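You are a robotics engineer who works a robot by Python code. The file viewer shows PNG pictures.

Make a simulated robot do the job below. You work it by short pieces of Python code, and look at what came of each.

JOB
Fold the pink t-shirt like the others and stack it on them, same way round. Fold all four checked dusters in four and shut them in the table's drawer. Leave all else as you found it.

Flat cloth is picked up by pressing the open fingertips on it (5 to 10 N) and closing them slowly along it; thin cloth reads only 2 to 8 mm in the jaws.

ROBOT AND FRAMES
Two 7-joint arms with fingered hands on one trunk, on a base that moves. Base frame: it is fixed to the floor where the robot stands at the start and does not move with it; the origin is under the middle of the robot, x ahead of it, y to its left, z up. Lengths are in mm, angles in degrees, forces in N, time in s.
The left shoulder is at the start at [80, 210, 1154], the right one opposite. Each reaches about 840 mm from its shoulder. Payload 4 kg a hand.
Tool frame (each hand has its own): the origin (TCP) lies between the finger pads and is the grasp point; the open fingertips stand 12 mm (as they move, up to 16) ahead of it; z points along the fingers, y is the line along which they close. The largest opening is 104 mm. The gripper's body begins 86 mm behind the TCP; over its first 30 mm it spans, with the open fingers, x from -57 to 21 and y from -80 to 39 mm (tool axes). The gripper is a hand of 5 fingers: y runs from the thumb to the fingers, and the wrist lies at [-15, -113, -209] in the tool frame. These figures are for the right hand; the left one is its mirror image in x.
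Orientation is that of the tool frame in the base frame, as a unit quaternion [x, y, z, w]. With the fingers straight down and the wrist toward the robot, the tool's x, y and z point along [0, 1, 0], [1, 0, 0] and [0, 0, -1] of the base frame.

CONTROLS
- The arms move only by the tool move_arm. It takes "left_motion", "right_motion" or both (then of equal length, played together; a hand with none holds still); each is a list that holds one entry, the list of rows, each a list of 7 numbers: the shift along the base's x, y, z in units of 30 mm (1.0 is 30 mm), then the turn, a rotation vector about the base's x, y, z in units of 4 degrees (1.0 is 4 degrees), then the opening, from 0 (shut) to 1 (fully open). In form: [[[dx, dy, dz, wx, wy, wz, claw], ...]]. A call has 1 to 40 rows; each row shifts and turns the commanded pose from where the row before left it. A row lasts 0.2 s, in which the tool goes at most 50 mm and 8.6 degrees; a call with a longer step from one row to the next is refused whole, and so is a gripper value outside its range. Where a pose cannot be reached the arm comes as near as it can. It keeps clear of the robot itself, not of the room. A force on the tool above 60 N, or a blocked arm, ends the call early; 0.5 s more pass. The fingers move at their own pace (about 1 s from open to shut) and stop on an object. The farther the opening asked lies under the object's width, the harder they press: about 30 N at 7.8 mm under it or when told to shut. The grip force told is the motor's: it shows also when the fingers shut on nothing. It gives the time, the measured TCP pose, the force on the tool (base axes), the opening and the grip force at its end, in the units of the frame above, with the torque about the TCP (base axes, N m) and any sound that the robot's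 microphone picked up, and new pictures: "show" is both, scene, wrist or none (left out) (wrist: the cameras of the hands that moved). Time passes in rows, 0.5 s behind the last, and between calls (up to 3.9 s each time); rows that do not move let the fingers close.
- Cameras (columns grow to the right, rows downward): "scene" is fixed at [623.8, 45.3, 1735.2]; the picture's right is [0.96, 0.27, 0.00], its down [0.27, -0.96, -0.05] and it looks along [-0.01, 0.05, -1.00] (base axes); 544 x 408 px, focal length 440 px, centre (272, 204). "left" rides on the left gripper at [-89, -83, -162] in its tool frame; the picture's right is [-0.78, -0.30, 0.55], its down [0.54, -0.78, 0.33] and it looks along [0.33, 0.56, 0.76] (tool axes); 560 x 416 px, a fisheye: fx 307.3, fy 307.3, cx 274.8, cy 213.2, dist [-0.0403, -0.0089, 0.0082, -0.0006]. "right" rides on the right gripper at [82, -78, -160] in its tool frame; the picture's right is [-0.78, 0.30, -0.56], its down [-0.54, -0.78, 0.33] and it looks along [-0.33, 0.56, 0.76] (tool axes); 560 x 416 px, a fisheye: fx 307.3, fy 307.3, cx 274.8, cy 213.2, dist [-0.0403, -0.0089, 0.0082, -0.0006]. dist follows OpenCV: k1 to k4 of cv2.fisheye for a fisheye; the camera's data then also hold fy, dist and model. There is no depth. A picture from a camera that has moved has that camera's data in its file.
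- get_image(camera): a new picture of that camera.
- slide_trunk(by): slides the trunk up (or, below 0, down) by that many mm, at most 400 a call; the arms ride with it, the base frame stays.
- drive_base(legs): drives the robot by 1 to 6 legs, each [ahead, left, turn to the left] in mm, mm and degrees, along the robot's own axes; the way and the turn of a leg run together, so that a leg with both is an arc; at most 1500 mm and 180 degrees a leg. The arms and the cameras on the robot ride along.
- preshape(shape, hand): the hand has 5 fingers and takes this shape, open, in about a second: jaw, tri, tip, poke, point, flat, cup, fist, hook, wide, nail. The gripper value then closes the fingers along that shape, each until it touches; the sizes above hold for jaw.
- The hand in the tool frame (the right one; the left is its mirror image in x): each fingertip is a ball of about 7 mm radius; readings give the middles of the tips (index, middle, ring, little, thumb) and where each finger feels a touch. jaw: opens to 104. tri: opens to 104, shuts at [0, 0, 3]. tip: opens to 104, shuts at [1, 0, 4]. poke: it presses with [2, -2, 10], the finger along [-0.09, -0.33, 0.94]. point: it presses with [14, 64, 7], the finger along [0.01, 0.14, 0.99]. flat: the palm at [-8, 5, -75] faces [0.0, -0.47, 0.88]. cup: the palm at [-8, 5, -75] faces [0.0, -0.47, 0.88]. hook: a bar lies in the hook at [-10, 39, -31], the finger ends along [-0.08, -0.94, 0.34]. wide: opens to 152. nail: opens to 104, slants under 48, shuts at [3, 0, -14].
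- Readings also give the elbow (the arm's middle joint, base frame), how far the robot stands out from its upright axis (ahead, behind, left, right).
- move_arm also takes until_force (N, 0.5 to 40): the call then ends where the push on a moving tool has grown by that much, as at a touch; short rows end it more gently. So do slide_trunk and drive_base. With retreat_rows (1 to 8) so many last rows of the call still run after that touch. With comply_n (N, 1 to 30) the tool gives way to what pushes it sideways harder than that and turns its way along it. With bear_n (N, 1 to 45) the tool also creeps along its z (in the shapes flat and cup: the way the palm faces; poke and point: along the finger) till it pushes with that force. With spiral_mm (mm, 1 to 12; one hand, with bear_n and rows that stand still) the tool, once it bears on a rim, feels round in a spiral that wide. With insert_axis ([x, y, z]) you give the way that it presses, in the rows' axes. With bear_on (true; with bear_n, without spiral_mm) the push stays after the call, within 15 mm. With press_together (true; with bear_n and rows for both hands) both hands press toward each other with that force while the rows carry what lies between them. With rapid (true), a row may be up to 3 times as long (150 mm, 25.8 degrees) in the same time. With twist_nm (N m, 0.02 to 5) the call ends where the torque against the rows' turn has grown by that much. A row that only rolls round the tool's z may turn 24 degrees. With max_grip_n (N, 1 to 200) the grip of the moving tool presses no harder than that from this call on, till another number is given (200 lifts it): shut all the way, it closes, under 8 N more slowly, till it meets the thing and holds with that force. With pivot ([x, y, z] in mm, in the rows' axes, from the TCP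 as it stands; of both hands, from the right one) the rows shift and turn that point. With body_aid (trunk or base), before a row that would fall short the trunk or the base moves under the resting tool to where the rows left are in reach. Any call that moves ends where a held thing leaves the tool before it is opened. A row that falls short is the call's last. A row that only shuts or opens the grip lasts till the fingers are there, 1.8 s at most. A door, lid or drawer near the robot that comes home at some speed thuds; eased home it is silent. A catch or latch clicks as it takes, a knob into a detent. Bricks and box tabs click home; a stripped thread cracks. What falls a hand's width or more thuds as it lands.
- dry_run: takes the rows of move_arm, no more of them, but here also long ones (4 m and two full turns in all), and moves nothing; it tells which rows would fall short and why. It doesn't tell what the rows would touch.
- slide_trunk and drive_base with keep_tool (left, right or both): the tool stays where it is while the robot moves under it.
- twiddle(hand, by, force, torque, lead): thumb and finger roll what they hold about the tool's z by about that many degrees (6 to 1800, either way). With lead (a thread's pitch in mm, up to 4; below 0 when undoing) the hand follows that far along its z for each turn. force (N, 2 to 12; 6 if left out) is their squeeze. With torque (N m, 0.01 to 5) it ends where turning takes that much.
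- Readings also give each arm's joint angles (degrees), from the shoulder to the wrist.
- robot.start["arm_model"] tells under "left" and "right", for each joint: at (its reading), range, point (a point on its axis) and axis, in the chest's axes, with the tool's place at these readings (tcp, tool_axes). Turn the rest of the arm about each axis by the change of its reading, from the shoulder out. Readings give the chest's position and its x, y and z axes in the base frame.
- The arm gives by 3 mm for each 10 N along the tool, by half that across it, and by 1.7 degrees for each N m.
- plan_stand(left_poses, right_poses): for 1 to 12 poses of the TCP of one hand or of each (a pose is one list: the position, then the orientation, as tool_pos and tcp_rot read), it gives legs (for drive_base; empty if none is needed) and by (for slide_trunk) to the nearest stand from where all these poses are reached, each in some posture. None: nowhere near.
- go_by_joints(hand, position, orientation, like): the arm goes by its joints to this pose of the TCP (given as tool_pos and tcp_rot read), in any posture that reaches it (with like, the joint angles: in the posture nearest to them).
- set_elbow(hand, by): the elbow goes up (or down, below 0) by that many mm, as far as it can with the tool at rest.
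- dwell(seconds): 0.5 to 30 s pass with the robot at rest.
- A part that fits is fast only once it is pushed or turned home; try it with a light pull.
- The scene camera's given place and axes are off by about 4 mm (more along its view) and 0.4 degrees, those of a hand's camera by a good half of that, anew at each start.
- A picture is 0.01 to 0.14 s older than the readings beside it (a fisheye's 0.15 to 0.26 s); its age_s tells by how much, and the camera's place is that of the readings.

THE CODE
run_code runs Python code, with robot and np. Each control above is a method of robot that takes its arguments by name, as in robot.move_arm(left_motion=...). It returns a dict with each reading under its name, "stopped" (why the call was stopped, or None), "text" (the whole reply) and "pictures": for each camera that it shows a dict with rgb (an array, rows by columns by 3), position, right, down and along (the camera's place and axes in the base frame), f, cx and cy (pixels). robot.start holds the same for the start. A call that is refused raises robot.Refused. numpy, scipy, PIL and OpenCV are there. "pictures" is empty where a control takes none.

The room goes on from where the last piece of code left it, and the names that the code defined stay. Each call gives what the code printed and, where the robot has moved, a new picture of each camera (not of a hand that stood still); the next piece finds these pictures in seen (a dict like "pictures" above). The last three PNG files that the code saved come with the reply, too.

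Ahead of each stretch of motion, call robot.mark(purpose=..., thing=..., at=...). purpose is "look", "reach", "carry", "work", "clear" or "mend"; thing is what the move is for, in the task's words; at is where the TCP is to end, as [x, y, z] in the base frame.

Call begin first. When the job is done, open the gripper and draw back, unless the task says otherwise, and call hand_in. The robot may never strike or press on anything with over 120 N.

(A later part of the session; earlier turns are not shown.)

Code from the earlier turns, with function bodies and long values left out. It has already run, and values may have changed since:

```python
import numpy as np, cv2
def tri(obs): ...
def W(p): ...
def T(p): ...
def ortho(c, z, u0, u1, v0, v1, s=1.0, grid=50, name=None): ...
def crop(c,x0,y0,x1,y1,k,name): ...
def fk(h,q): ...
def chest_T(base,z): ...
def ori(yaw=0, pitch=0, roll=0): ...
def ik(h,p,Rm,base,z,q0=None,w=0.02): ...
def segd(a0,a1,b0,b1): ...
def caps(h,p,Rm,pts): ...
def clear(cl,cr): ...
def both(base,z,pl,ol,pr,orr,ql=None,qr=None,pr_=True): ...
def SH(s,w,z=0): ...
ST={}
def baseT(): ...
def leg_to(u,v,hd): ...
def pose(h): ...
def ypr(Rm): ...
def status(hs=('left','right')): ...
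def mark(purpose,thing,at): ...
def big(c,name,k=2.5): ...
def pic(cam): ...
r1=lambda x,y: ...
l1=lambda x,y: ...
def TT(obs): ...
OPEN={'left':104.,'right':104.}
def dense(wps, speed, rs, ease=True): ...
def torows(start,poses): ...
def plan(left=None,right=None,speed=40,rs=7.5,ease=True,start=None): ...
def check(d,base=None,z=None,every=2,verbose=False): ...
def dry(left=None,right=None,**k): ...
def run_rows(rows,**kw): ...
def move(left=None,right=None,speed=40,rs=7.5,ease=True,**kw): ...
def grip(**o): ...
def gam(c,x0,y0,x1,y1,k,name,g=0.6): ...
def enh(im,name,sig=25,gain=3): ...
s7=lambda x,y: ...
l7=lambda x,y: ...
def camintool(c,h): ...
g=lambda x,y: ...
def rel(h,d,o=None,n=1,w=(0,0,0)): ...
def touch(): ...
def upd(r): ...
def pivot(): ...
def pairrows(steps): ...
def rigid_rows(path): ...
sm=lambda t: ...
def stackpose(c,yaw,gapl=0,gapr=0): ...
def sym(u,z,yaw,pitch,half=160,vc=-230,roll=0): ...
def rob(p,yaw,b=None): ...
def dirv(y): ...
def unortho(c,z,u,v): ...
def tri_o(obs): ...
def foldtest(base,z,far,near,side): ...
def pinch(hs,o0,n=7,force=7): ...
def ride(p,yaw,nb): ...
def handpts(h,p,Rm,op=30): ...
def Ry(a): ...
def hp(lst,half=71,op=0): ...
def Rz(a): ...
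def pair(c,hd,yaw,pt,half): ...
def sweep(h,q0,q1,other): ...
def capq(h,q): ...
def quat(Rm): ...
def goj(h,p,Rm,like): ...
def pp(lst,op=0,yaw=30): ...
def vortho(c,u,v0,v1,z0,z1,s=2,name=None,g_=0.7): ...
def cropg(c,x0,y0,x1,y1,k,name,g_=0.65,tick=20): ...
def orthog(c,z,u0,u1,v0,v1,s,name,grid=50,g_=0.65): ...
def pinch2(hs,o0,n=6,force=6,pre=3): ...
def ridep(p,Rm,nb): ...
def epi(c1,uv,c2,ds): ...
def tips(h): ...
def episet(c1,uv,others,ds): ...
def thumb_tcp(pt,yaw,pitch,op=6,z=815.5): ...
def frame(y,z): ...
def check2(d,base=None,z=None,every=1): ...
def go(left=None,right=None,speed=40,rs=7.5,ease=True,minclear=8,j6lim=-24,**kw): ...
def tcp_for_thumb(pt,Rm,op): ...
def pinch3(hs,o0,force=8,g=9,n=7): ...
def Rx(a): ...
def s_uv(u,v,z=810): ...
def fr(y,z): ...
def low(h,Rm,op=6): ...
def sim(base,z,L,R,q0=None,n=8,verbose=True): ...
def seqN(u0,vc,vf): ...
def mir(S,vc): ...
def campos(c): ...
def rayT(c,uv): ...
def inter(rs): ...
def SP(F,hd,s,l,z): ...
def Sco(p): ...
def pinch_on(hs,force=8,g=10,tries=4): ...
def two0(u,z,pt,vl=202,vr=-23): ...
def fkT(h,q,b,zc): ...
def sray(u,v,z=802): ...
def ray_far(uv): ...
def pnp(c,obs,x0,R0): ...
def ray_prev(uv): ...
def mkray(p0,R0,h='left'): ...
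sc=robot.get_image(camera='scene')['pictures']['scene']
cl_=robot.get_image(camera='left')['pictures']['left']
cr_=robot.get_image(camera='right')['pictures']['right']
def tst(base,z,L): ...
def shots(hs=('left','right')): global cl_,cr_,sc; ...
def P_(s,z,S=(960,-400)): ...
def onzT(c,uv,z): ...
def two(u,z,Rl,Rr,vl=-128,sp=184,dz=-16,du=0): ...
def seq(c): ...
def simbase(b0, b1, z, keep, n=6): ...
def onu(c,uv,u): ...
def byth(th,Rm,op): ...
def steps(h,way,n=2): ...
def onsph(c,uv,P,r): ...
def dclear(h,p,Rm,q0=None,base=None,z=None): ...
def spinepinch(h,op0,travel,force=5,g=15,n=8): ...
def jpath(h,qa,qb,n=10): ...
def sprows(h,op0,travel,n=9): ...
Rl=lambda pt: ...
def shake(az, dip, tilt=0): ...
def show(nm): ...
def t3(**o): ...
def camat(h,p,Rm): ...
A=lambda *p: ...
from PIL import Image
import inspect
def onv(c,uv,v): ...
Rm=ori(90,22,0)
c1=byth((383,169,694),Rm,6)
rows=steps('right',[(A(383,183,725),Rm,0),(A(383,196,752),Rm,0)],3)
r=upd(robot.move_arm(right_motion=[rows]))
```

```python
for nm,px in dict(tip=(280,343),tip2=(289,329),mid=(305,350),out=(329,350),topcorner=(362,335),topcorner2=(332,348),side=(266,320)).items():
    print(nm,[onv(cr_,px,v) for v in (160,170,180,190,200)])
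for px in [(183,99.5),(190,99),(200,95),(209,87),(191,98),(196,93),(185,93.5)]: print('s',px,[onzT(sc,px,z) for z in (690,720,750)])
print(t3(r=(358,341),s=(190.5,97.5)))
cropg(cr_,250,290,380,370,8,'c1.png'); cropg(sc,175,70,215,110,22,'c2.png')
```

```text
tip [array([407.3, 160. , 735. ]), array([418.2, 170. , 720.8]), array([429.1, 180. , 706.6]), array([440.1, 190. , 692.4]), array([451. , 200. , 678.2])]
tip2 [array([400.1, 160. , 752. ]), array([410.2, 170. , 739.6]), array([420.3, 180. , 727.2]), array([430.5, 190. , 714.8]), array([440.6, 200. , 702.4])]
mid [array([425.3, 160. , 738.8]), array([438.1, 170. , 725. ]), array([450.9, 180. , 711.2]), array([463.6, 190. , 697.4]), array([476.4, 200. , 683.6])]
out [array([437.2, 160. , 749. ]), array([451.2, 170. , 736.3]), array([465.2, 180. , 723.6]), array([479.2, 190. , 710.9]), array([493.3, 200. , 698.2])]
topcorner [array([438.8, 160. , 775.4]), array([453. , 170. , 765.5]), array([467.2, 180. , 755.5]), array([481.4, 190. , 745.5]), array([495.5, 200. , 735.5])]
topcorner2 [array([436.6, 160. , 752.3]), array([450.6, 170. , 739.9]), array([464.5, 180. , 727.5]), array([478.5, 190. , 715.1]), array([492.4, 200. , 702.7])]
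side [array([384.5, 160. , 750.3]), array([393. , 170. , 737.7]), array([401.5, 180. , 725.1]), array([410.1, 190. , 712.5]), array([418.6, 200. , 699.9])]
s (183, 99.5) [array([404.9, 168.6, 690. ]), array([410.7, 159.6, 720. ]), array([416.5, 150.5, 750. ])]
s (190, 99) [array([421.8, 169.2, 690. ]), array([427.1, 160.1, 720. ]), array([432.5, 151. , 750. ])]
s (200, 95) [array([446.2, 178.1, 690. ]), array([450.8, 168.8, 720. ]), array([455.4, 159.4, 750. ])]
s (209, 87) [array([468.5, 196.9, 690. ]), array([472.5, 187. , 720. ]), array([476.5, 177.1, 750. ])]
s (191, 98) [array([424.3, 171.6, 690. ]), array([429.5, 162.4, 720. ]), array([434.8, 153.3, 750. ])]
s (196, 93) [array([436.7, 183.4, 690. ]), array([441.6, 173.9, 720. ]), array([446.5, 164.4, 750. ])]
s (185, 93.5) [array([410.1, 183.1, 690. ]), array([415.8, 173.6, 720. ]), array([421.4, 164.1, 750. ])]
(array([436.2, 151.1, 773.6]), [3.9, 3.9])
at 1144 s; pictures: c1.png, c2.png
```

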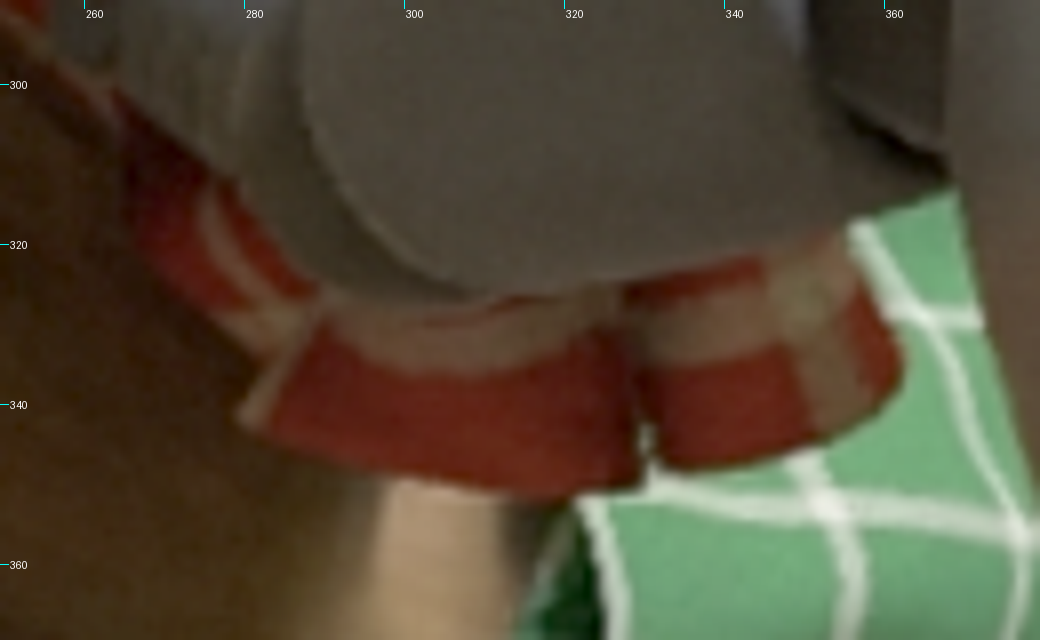

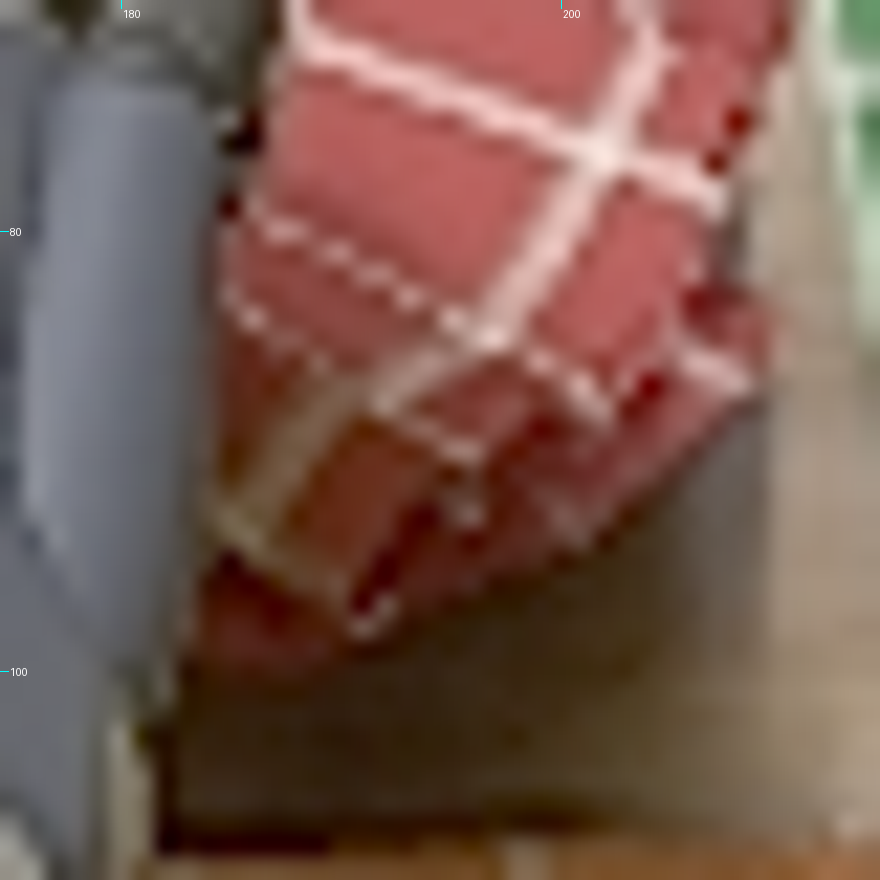

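```python
for yaw in (-50,-65,-80,-95):
  for pit in (-5,3,12):
    R_=ori(yaw,pit,0)
    print(yaw,pit,dclear('left',A(385,266,696),R_),low('left',R_,4)[:5])
R2=ori(90,26,0)
for th in [(383,176,691),(400,176,690),(415,176,690),(450,172,692),(480,166,704),(497,160,722)]:
    w=byth(th,R2,30); print(np.round(w[0]),dclear('right',w[0],R2))
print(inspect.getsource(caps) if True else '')
```

```text
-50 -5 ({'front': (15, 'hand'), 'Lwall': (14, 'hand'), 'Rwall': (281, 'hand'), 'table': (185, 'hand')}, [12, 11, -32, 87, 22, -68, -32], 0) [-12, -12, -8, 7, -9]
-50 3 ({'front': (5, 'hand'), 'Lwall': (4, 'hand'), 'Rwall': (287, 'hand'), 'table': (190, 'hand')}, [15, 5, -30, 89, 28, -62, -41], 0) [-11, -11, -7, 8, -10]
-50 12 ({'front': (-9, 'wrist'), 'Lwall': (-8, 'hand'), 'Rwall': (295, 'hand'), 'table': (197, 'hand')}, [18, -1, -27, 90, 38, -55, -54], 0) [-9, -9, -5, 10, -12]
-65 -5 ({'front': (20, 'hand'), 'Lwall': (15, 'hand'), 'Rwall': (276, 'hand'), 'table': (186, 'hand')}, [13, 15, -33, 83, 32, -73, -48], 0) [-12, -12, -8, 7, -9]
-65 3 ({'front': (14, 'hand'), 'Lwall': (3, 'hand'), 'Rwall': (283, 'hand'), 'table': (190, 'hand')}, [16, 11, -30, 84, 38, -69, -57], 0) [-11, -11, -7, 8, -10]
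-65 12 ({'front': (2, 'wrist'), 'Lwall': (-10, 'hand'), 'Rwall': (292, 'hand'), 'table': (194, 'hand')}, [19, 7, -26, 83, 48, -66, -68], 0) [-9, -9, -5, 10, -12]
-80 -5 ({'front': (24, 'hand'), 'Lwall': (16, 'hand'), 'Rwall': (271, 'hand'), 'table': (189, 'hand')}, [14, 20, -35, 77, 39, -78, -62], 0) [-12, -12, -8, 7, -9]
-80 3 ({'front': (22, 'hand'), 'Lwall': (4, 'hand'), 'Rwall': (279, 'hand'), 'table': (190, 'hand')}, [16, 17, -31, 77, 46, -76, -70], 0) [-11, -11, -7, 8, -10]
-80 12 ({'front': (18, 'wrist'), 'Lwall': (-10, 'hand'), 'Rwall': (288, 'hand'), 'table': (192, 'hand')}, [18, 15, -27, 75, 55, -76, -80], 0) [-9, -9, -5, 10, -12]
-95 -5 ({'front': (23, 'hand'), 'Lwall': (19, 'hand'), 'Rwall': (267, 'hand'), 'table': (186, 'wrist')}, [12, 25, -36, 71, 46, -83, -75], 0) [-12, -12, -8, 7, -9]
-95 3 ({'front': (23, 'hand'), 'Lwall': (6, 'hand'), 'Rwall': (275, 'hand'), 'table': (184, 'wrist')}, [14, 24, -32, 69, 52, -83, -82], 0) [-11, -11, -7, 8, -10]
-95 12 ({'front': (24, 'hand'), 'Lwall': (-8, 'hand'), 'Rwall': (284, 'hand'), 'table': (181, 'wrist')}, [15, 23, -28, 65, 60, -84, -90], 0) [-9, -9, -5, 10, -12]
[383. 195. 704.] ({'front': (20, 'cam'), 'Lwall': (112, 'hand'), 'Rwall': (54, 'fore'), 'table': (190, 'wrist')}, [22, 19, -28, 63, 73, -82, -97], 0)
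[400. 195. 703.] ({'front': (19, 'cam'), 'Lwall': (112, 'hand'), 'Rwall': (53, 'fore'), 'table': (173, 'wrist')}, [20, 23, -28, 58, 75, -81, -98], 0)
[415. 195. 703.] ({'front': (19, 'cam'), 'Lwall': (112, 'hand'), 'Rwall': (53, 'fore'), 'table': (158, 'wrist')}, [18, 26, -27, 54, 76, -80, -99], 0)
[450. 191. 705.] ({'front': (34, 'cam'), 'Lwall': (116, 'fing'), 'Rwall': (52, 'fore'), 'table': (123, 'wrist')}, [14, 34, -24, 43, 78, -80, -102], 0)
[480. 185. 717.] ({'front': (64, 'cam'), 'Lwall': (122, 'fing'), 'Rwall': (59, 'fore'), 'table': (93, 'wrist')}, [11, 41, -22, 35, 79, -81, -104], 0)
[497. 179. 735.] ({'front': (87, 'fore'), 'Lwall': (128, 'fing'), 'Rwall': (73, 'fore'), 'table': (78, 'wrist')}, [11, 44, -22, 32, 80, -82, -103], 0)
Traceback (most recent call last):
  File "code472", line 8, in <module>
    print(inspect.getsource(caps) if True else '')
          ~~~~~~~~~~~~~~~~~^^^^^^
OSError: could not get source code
at 1144 s; pictures: none, as the robot has not moved
```

```python
RL=ori(-82,-4,0); R2=ori(90,25,0)
mark('mend','red checked duster: lay the edge back, left hand comes to hold it',(383,188,703))
Lw=[(A(430,400,900),ori(-68,6,0),12),(A(385,315,830),RL,0)]
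Rw=[(A(383,193,726),ori(90,23,0),0),(A(383,189,703),R2,0)]
rows,d=plan(Lw,Rw,30,7.5,True); print(check2(d)); print(dclear('left',Lw[1][0],RL))
ok=go(left=Lw,right=Rw,speed=30)
if ok:
    o1=byth((383,180,692),R2,22)
    r=upd(robot.move_arm(right_motion=[steps('right',[o1],4)])); OPEN['right']=22
    print(r['stopped'],ST['right_width'],pose('right')[0],pose('left')[0]); shots()
    cropg(cr_,200,170,400,380,5,'c1.png')
    cropg(sc,135,30,235,135,9,'c2.png')
    Image.fromarray(cl_['rgb']).resize((1120,832)).save('c3.png')
```

```text
rows 10 clear (86, ('fing', 'hand'), 9) j6max {'left': -101, 'right': -83} err 0 shelf top 0 umax 525 vmin -88 zlow 1000000000 {'left': [20, 29, -32, 93, 47, -101, -56], 'right': [22, 19, -28, 64, 72, -83, -96]}
(86, np.float64(-82.59349451657539), 0, 1000000000.0)
({'front': (60, 'fing'), 'Lwall': (47, 'fing'), 'Rwall': (343, 'hand'), 'table': (206, 'hand')}, [20, 29, -32, 93, 48, -101, -55], 0)
rows 10 clear (86, ('fing', 'hand'), 9) j6max {'left': -101, 'right': -83} err 0 shelf top 0 umax 525 vmin -88 zlow 1000000000 {'left': [20, 29, -32, 93, 47, -101, -56], 'right': [22, 19, -28, 64, 72, -83, -96]}
  >> left joints allow a turn about the tool's z of: [150.0, -130.0] | right joints allow a turn about the tool's z of: [240.0, -110.0] | stops so far: 1
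None 20.6 [383.  194.8 702.3] [384.6 315.5 829.9]
at 1148 s; pictures: scene, right, left, c1.png, c2.png, c3.png
```

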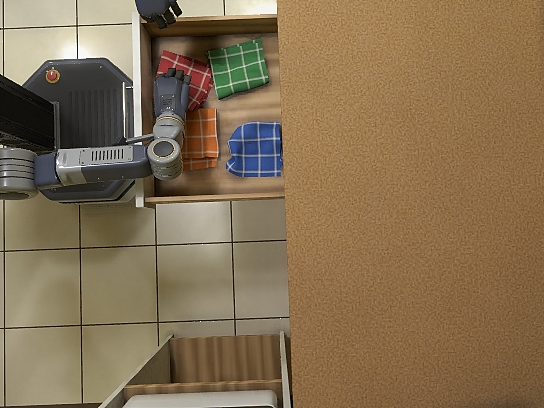

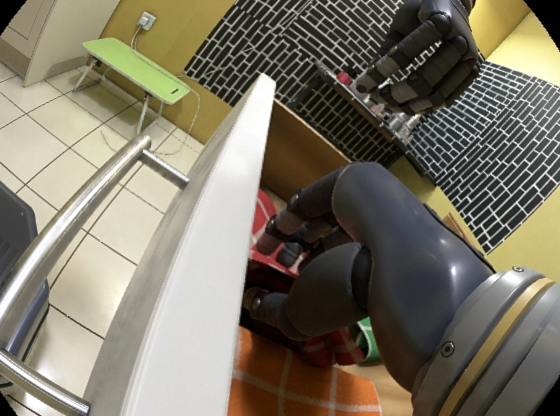

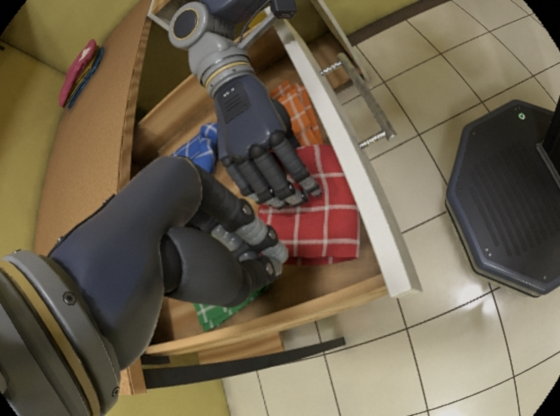

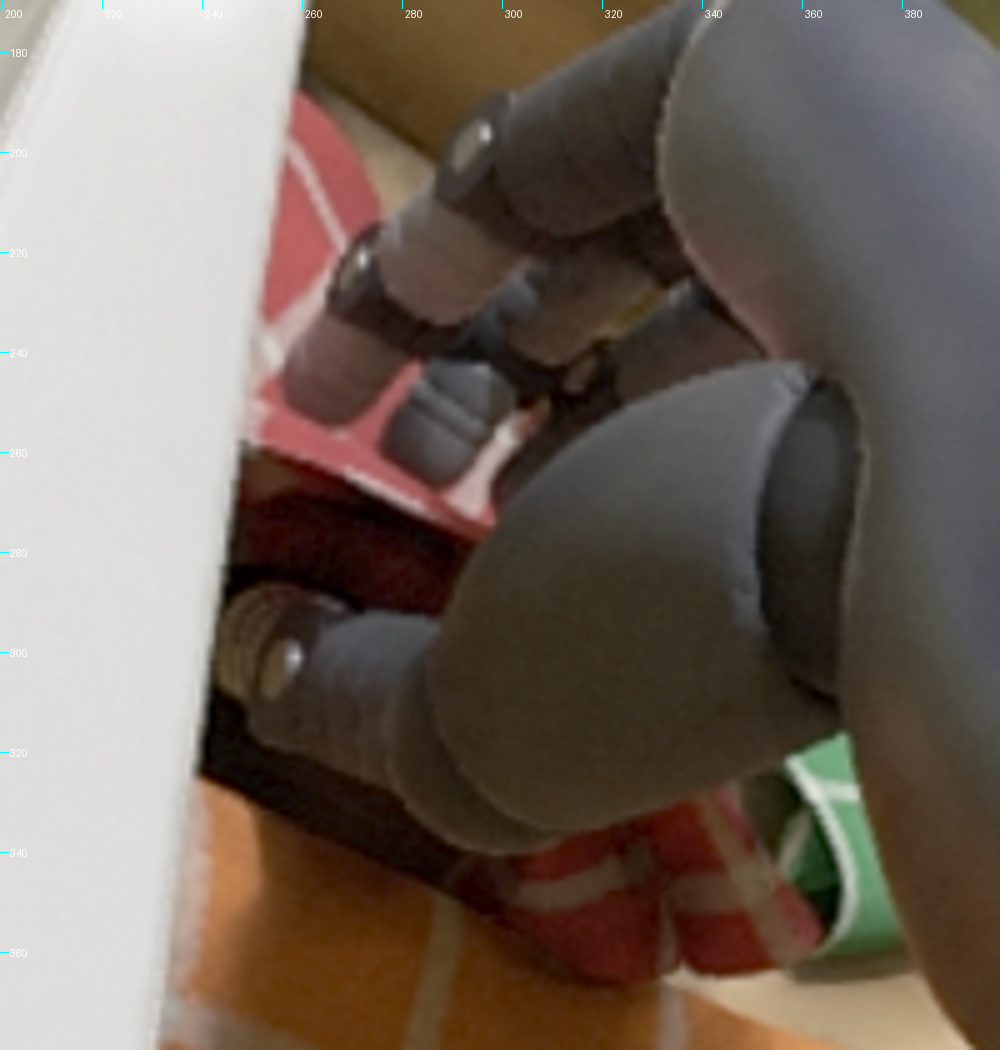

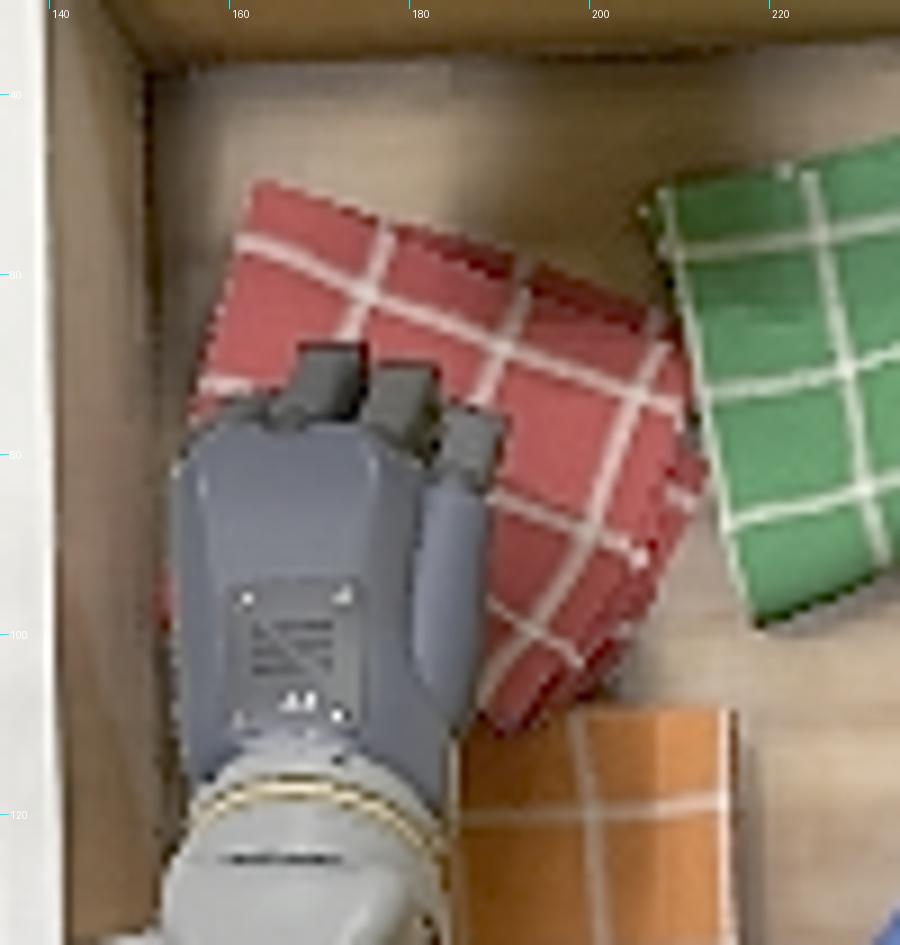

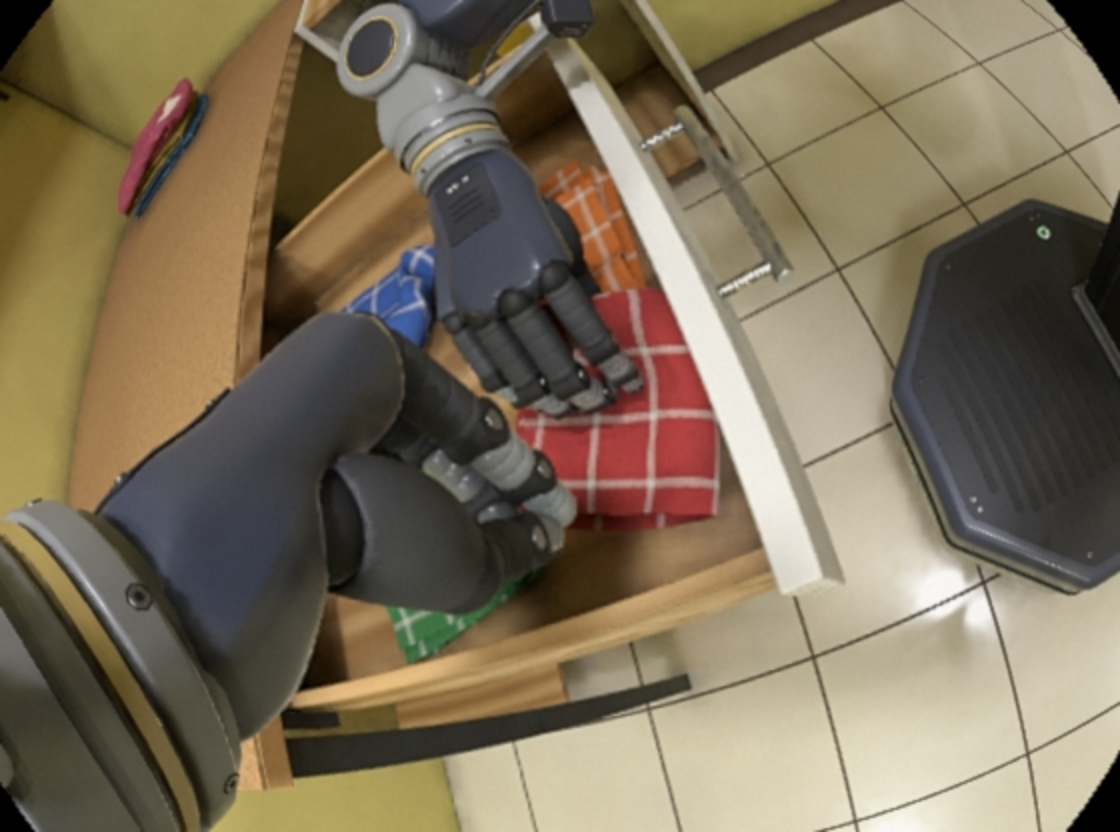

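```python
for nm,px in dict(tip=(290,346),bot=(322,365),out=(334,355),topc=(364,357),edge1=(250,260),edge2=(297,277),arch=(250,284)).items():
    print(nm,[onzT(cr_,px,z) for z in (688,700,712,725)])
print('top corner',t3(r=(362,358),s=(191,111)))
print('far-left',t3(l=(358,257),s=(163,49.5)),'x13',t3(l=(325,241),s=(175,62)),'x23',t3(l=(295,242.5),s=(191,68)),'x12',t3(l=(327,207),s=(169.5,77)))
for px in [(178,55),(193,61),(209,68),(213,82),(204,100),(197,108)]: print(px,onzT(sc,px,695))
RL=ori(-90,-4,0)
for p in [(372,271,698),(378,270,698)]: print(dclear('left',A(*p),RL))
rows,d=plan([(A(376,290,760),RL,0),(A(374,271,698),RL,0)],None,30,7.5,True); print(check2(d))
```

```text
tip [array([412.4, 157.4, 688. ]), array([401.9, 148. , 700. ]), array([391.4, 138.6, 712. ]), array([380. , 128.5, 725. ])]
bot [array([441. , 152.3, 688. ]), array([427.8, 143.4, 700. ]), array([414.6, 134.5, 712. ]), array([400.3, 124.9, 725. ])]
out [array([454.4, 164.8, 688. ]), array([440. , 154.7, 700. ]), array([425.5, 144.6, 712. ]), array([409.9, 133.7, 725. ])]
topc [array([492.4, 174.4, 688. ]), array([474.4, 163.4, 700. ]), array([456.4, 152.4, 712. ]), array([436.9, 140.6, 725. ])]
edge1 [array([375.4, 211.9, 688. ]), array([368.4, 197.4, 700. ]), array([361.4, 182.9, 712. ]), array([353.8, 167.2, 725. ])]
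edge2 [array([419.4, 223. , 688. ]), array([408.3, 207.5, 700. ]), array([397.1, 192. , 712. ]), array([385. , 175.1, 725. ])]
arch [array([377.9, 190.7, 688. ]), array([370.6, 178.2, 700. ]), array([363.4, 165.7, 712. ]), array([355.5, 152.2, 725. ])]
top corner (array([429. , 132.3, 728.7]), [3.2, 3.2])
far-left (array([358.8, 297.1, 682.9]), [1.0, 1.0]) x13 (array([388.1, 265. , 683.9]), [1.7, 1.7]) x23 (array([425.9, 250. , 680.2]), [1.7, 1.7]) x12 (array([373.5, 228.1, 683.5]), [1.4, 1.4])
(178, 55) [396.7 276.5 695. ]
(193, 61) [432.5 260.4 695. ]
(209, 68) [470.5 241.7 695. ]
(213, 82) [479.1 207.1 695. ]
(204, 100) [456.2 164.  695. ]
(197, 108) [438.8 145.2 695. ]
({'front': (11, 'hand'), 'Lwall': (14, 'hand'), 'Rwall': (274, 'hand'), 'table': (202, 'wrist')}, [16, 21, -36, 77, 43, -83, -72], 0)
({'front': (17, 'hand'), 'Lwall': (15, 'hand'), 'Rwall': (273, 'hand'), 'table': (196, 'wrist')}, [15, 22, -36, 75, 44, -82, -72], 0)
rows 6 clear (-11, ('hand', 'hand'), 5) j6max {'left': -83} err 0 shelf top 0 umax 444 vmin 0 zlow 1000000000 {'left': [16, 21, -36, 76, 44, -83, -72]}
(-11, np.float64(-82.81382769750948), 0, 1000000000.0)
at 1148 s; pictures: none, as the robot has not moved
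```

```python
RL=ori(-90,-3,0)
mark('mend','red checked duster: hold its far edge down',(374,278,695))
Lw=[(A(377,282,772),RL,0),(A(374,278,712),RL,0)]
print(dclear('left',A(374,278,696),RL))
ok=go(left=Lw,speed=28,minclear=-8)
if ok:
    r=upd(robot.move_arm(left_motion=[rel('left',(0,0,-22),0,8)],until_force=5))
    print(r['stopped'],pose('left')[0],ST['left_ft_force'],pose('right')[0],ST['right_ft_force']); shots()
    Image.fromarray(cr_['rgb']).resize((1120,832)).save('c1.png')
    Image.fromarray(cl_['rgb']).resize((1120,832)).save('c3.png')
```

```text
({'front': (13, 'hand'), 'Lwall': (6, 'hand'), 'Rwall': (282, 'hand'), 'table': (200, 'wrist')}, [17, 21, -36, 76, 44, -83, -74], 0)
rows 6 clear (-3, ('hand', 'hand'), 5) j6max {'left': -85} err 0 shelf top 0 umax 444 vmin 0 zlow 1000000000 {'left': [17, 21, -36, 79, 45, -85, -72]}
  >> left joints allow a turn about the tool's z of: [130.0, -170.0] | stops so far: 1
stopped in row 8 (left hand): the force on the tool changed by as much as was asked; the commanded pose now lies on the row's line, as far along as the tool got [373.9 277.7 695.8] [0.2, 0.2, 1.1] [383.  194.6 702.4] [-0.2, 0.1, -1.4]
at 1152 s; pictures: scene, left, r.png, c1.png, c3.png
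```

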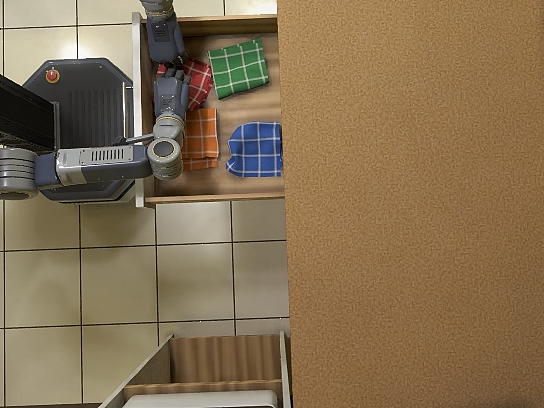

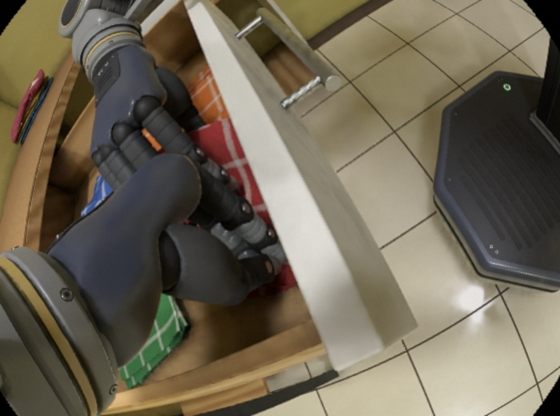

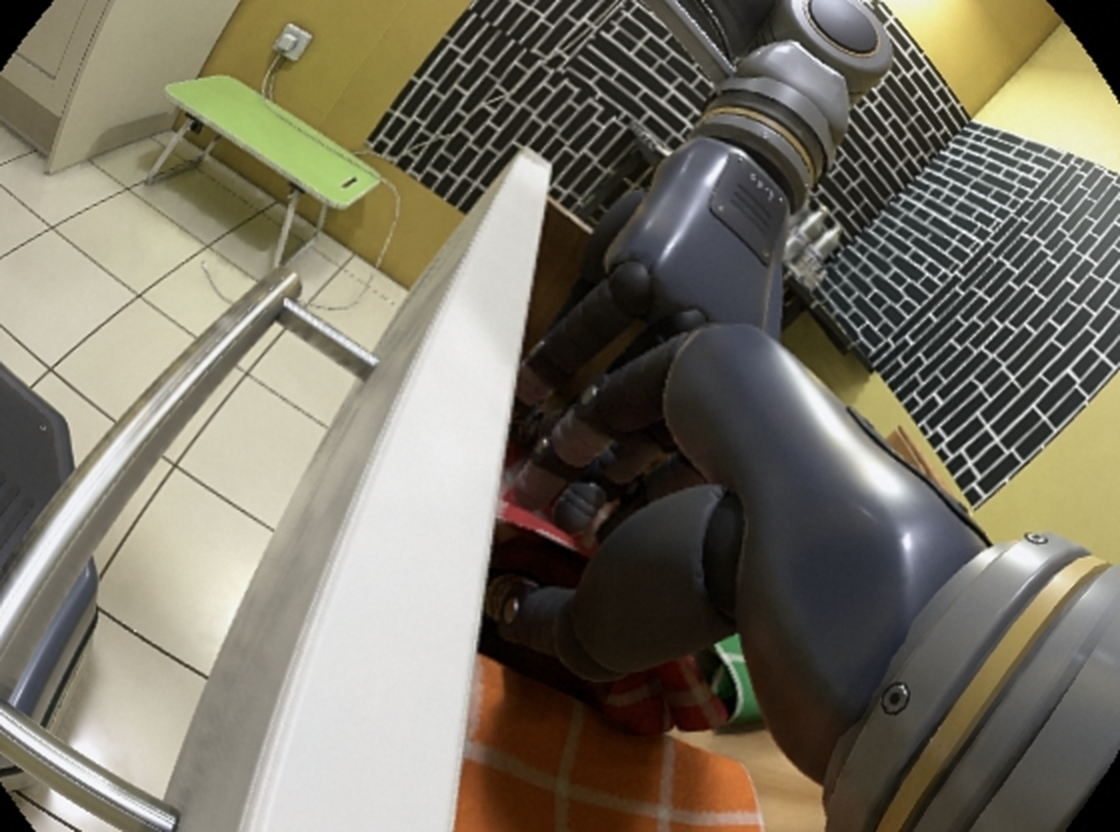

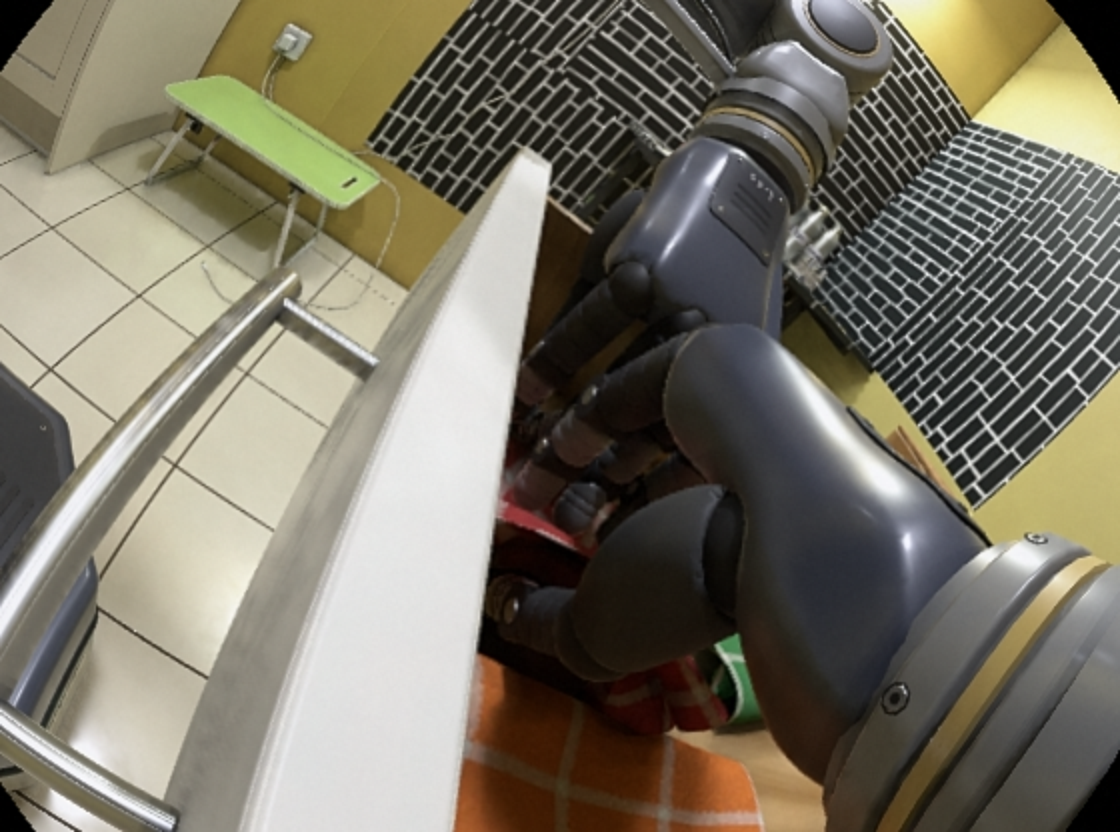

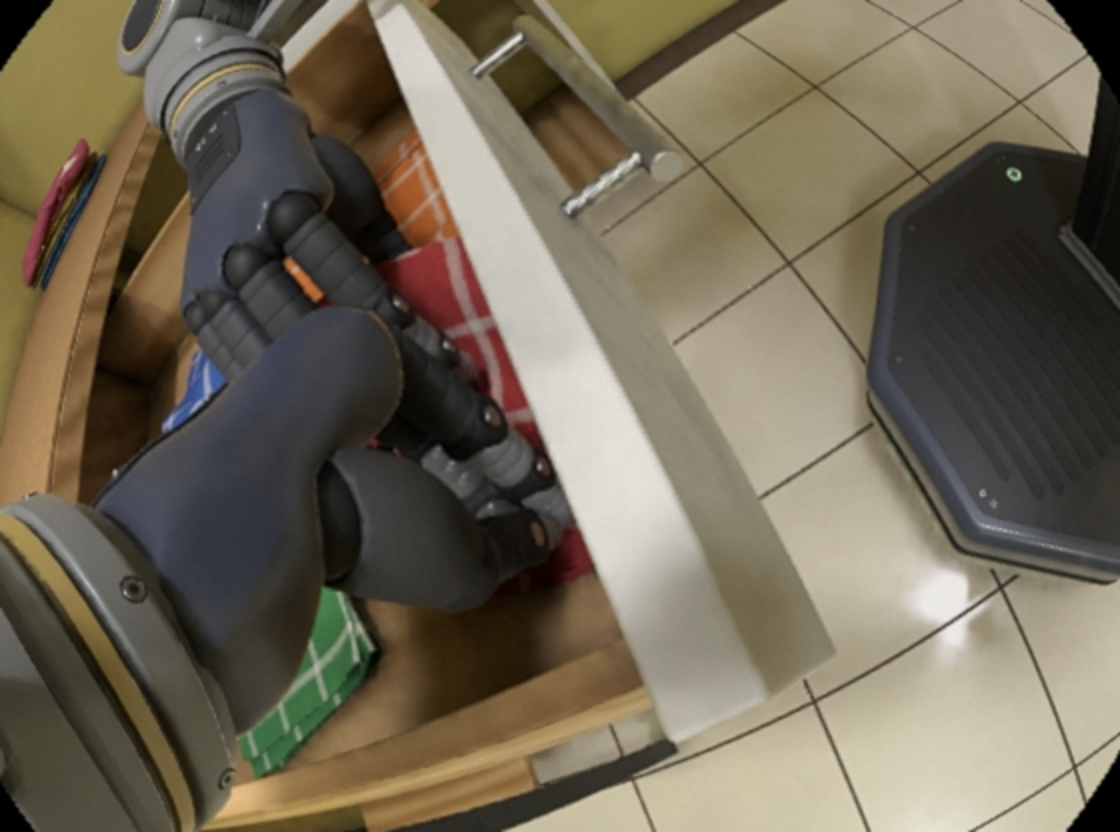

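```python
way=[byth(t,R2,o) for t,o in [((402,172,691),24),((425,167,692),28),((447,161,700),30),((467,153,714),30),((482,148,732),30)]]
mark('mend','red checked duster: stroke the curled corner out',way[-1][0])
rowsR=rel('right',(0,0,0),22,1)+steps('right',way,3)
rowsL=rel('left',(0,0,-1.2),0,1)+rel('left',(0,0,0),0,len(rowsR)-1)
dr=robot.dry_run(left_motion=[rowsL],right_motion=[rowsR]); print(dr['text'][:300])
if dr['text'].startswith('every row'):
    r=upd(robot.move_arm(left_motion=[rowsL],right_motion=[rowsR])); OPEN['right']=30
    print(r['stopped'],pose('left')[0],ST['left_ft_force'],pose('right')[0],ST['right_ft_force']); shots()
    cropg(cr_,120,200,380,416,4,'c1.png')
    cropg(sc,135,30,245,140,8,'c2.png')
    cropg(cl_,80,60,300,300,4,'c3.png')
```

```text
every row is in reach
left fingertips at the last pose, as now bent (base frame): [[266.0, 373.0, 690.0], [282.0, 379.0, 691.0], [297.0, 387.0, 694.0], [313.0, 389.0, 706.0], [271.0, 381.0, 692.0]]
right fingertips at the last pose, as now bent (base frame): [[397.0, 322.0, 748.0], [413.0, 327.0, 74
None [373.9 277.5 695.3] [1.4, 0.7, 2.2] [482.2 166.7 744.3] [-3.6, 1.9, -2.8]
at 1155 s; pictures: scene, right, c1.png, c2.png, c3.png
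```

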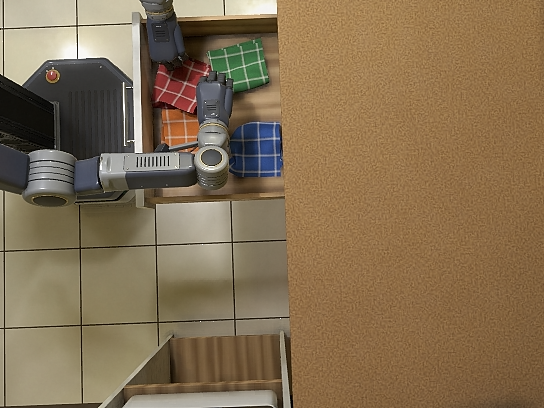

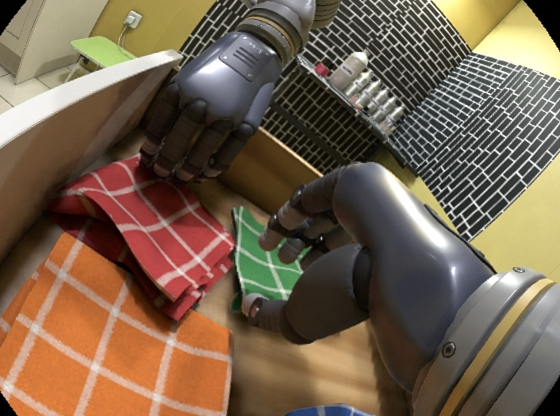

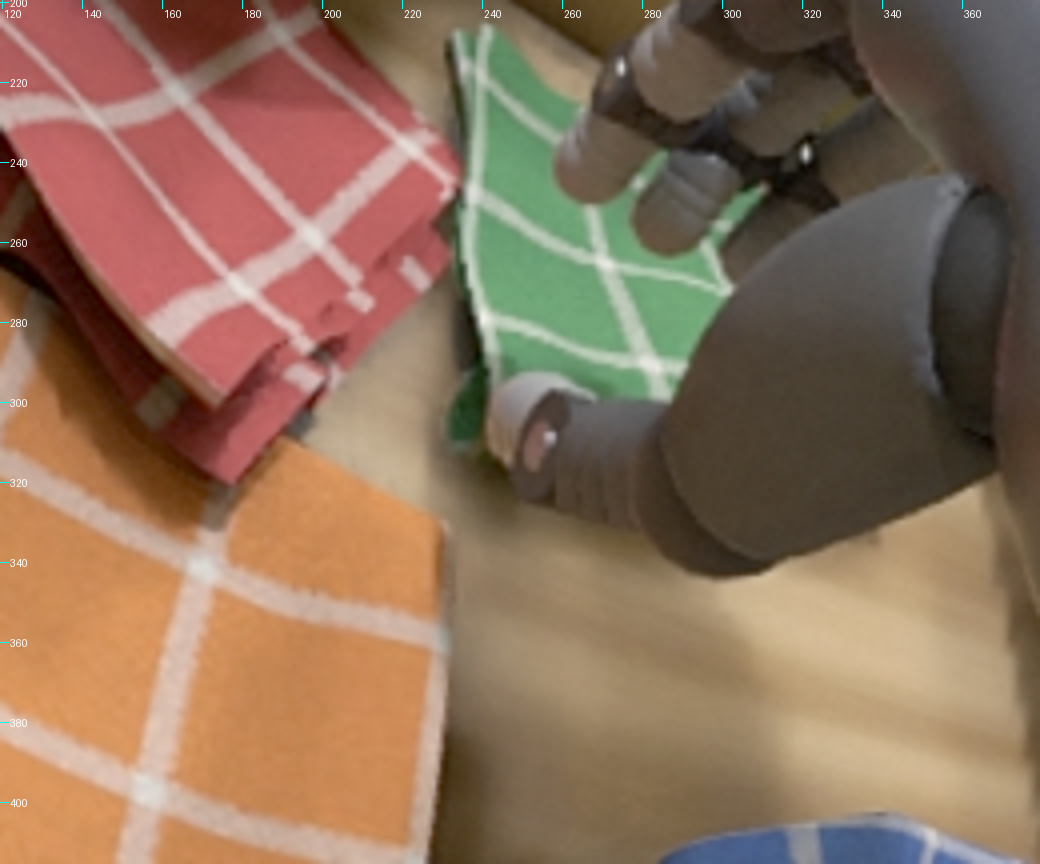

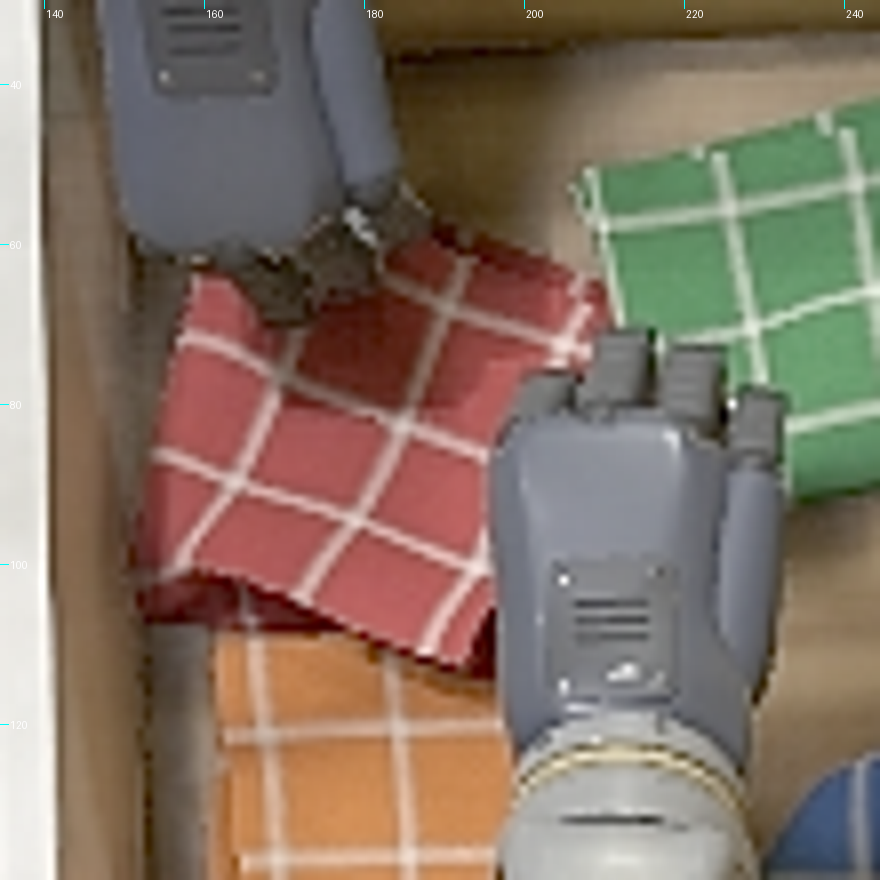

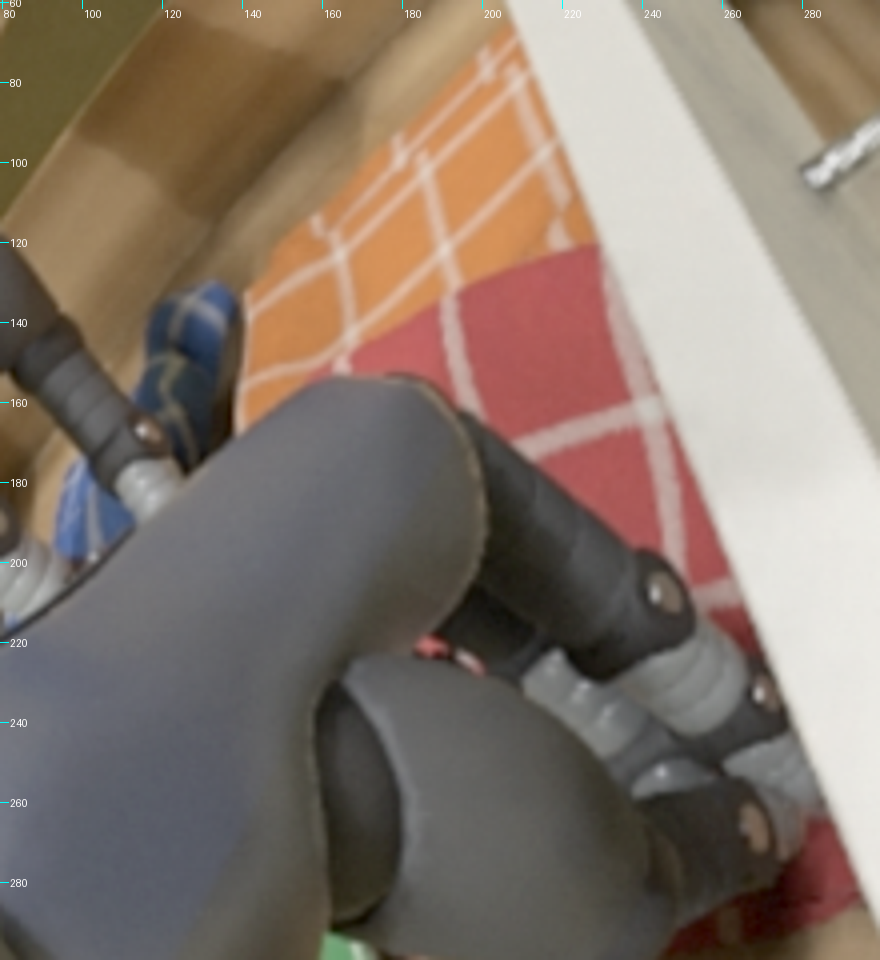

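```python
cropg(cr_,30,140,250,340,5,'c1.png')
print('top s1 edge',t3(r=(77,196),s=(157,100.5)))
print('top s2 edge',t3(r=(118,228),s=(172.5,104.5)))
print('top s3 edge',t3(r=(157,283),s=(188,111)))
print('top corner',t3(r=(174,300),s=(192.5,112.5)))
print('x11',t3(r=(104,190),s=(164,90)))
print('x21',t3(r=(145,230),s=(179,95)))
print('x31',t3(r=(179,271),s=(194.5,100.5)))
print('x12',t3(r=(135,188),s=(169.5,77.5)))
print('x22',t3(r=(163,222),s=(185,83)))
```

```text
top s1 edge (array([350.6, 160.9, 715.7]), [1.9, 1.9])
top s2 edge (array([388. , 145.7, 729.8]), [0.0, 0.0])
top s3 edge (array([422. , 130.9, 724.6]), [0.6, 0.6])
top corner (array([433.2, 126.1, 725.9]), [0.2, 0.2])
x11 (array([362.8, 187.9, 707.5]), [1.0, 1.0])
x21 (array([401.4, 172. , 714.3]), [0.9, 0.9])
x31 (array([435.1, 159.8, 709.8]), [0.9, 0.9])
x12 (array([376.8, 220.6, 698.5]), [1.2, 1.2])
x22 (array([411.8, 206.7, 696.8]), [0.2, 0.2])
at 1155 s; pictures: c1.png
```

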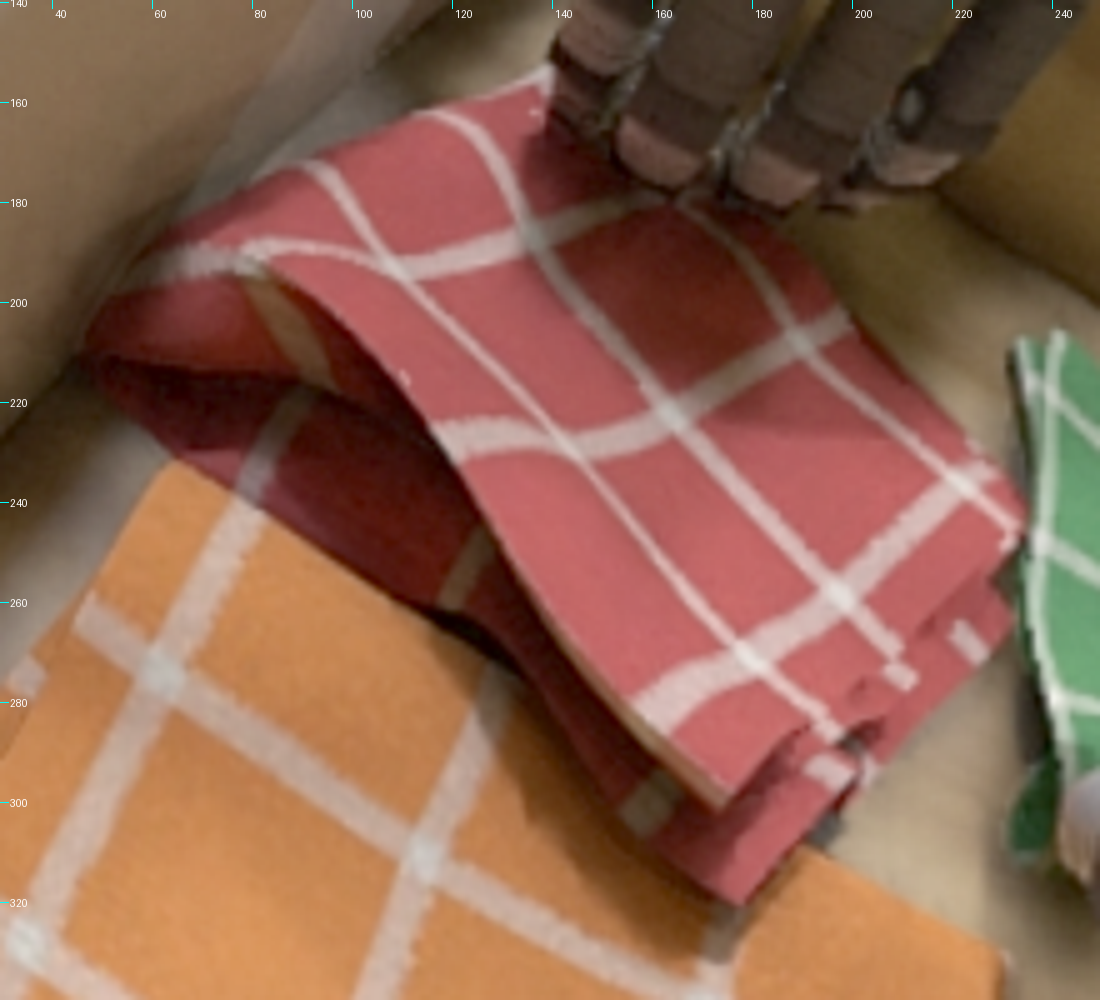

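```python
def tipz(h,R_,op=0):
    P=handpts(h,[0,0,0],R_,op); return min(p[2]-r_ for p,r_ in P[:5])
p0,R0=pose('left'); piv=np.array([3.,7,4])   # between index and middle tips
t0=p0+R0@piv
def lp(dxy,yaw,pit):
    R_=ori(yaw,pit,0); p=t0+A(dxy[0],dxy[1],0)-R_@piv
    return (p,R_,0)
s1=lp((-1,8),-85,-9); s2=lp((-4,18),-78,-17)
for s in (s1,s2): print(np.round(s[0],1),dclear('left',s[0],s[1]),round(s[0][2]+tipz('left',s[1]),1))
print(round(p0[2]+tipz('left',R0),1))
mark('mend','red checked duster: slide it off the orange one',s2[0])
ok=go(left=[s1],speed=4,rs=2.5,minclear=0)
print(pose('left')[0],ST['left_ft_force']); shots()
cropg(cr_,30,140,250,340,5,'c1.png'); cropg(sc,135,30,245,140,8,'c2.png')
```

```text
[372.4 284.7 695.9] ({'front': (12, 'hand'), 'Lwall': (8, 'hand'), 'Rwall': (284, 'hand'), 'table': (203, 'hand')}, [15, 20, -36, 79, 37, -83, -65], 0) 683.9
[368.8 293.5 696.8] ({'front': (11, 'hand'), 'Lwall': (10, 'hand'), 'Rwall': (287, 'hand'), 'table': (203, 'hand')}, [13, 20, -38, 81, 28, -85, -54], 0) 683.9
683.9
rows 5 clear (68, ('hand', 'fing'), 0) j6max {'left': -83} err 0 shelf top 0 umax 441 vmin 0 zlow 1000000000 {'left': [15, 20, -36, 79, 37, -83, -65]}
  >> left joints allow a turn about the tool's z of: [130.0, -230.0] | stops so far: 1
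[372.5 284.6 695.9] [0.8, -1.3, 2.0]
at 1157 s; pictures: scene, left, r.png, c1.png, c2.png
```

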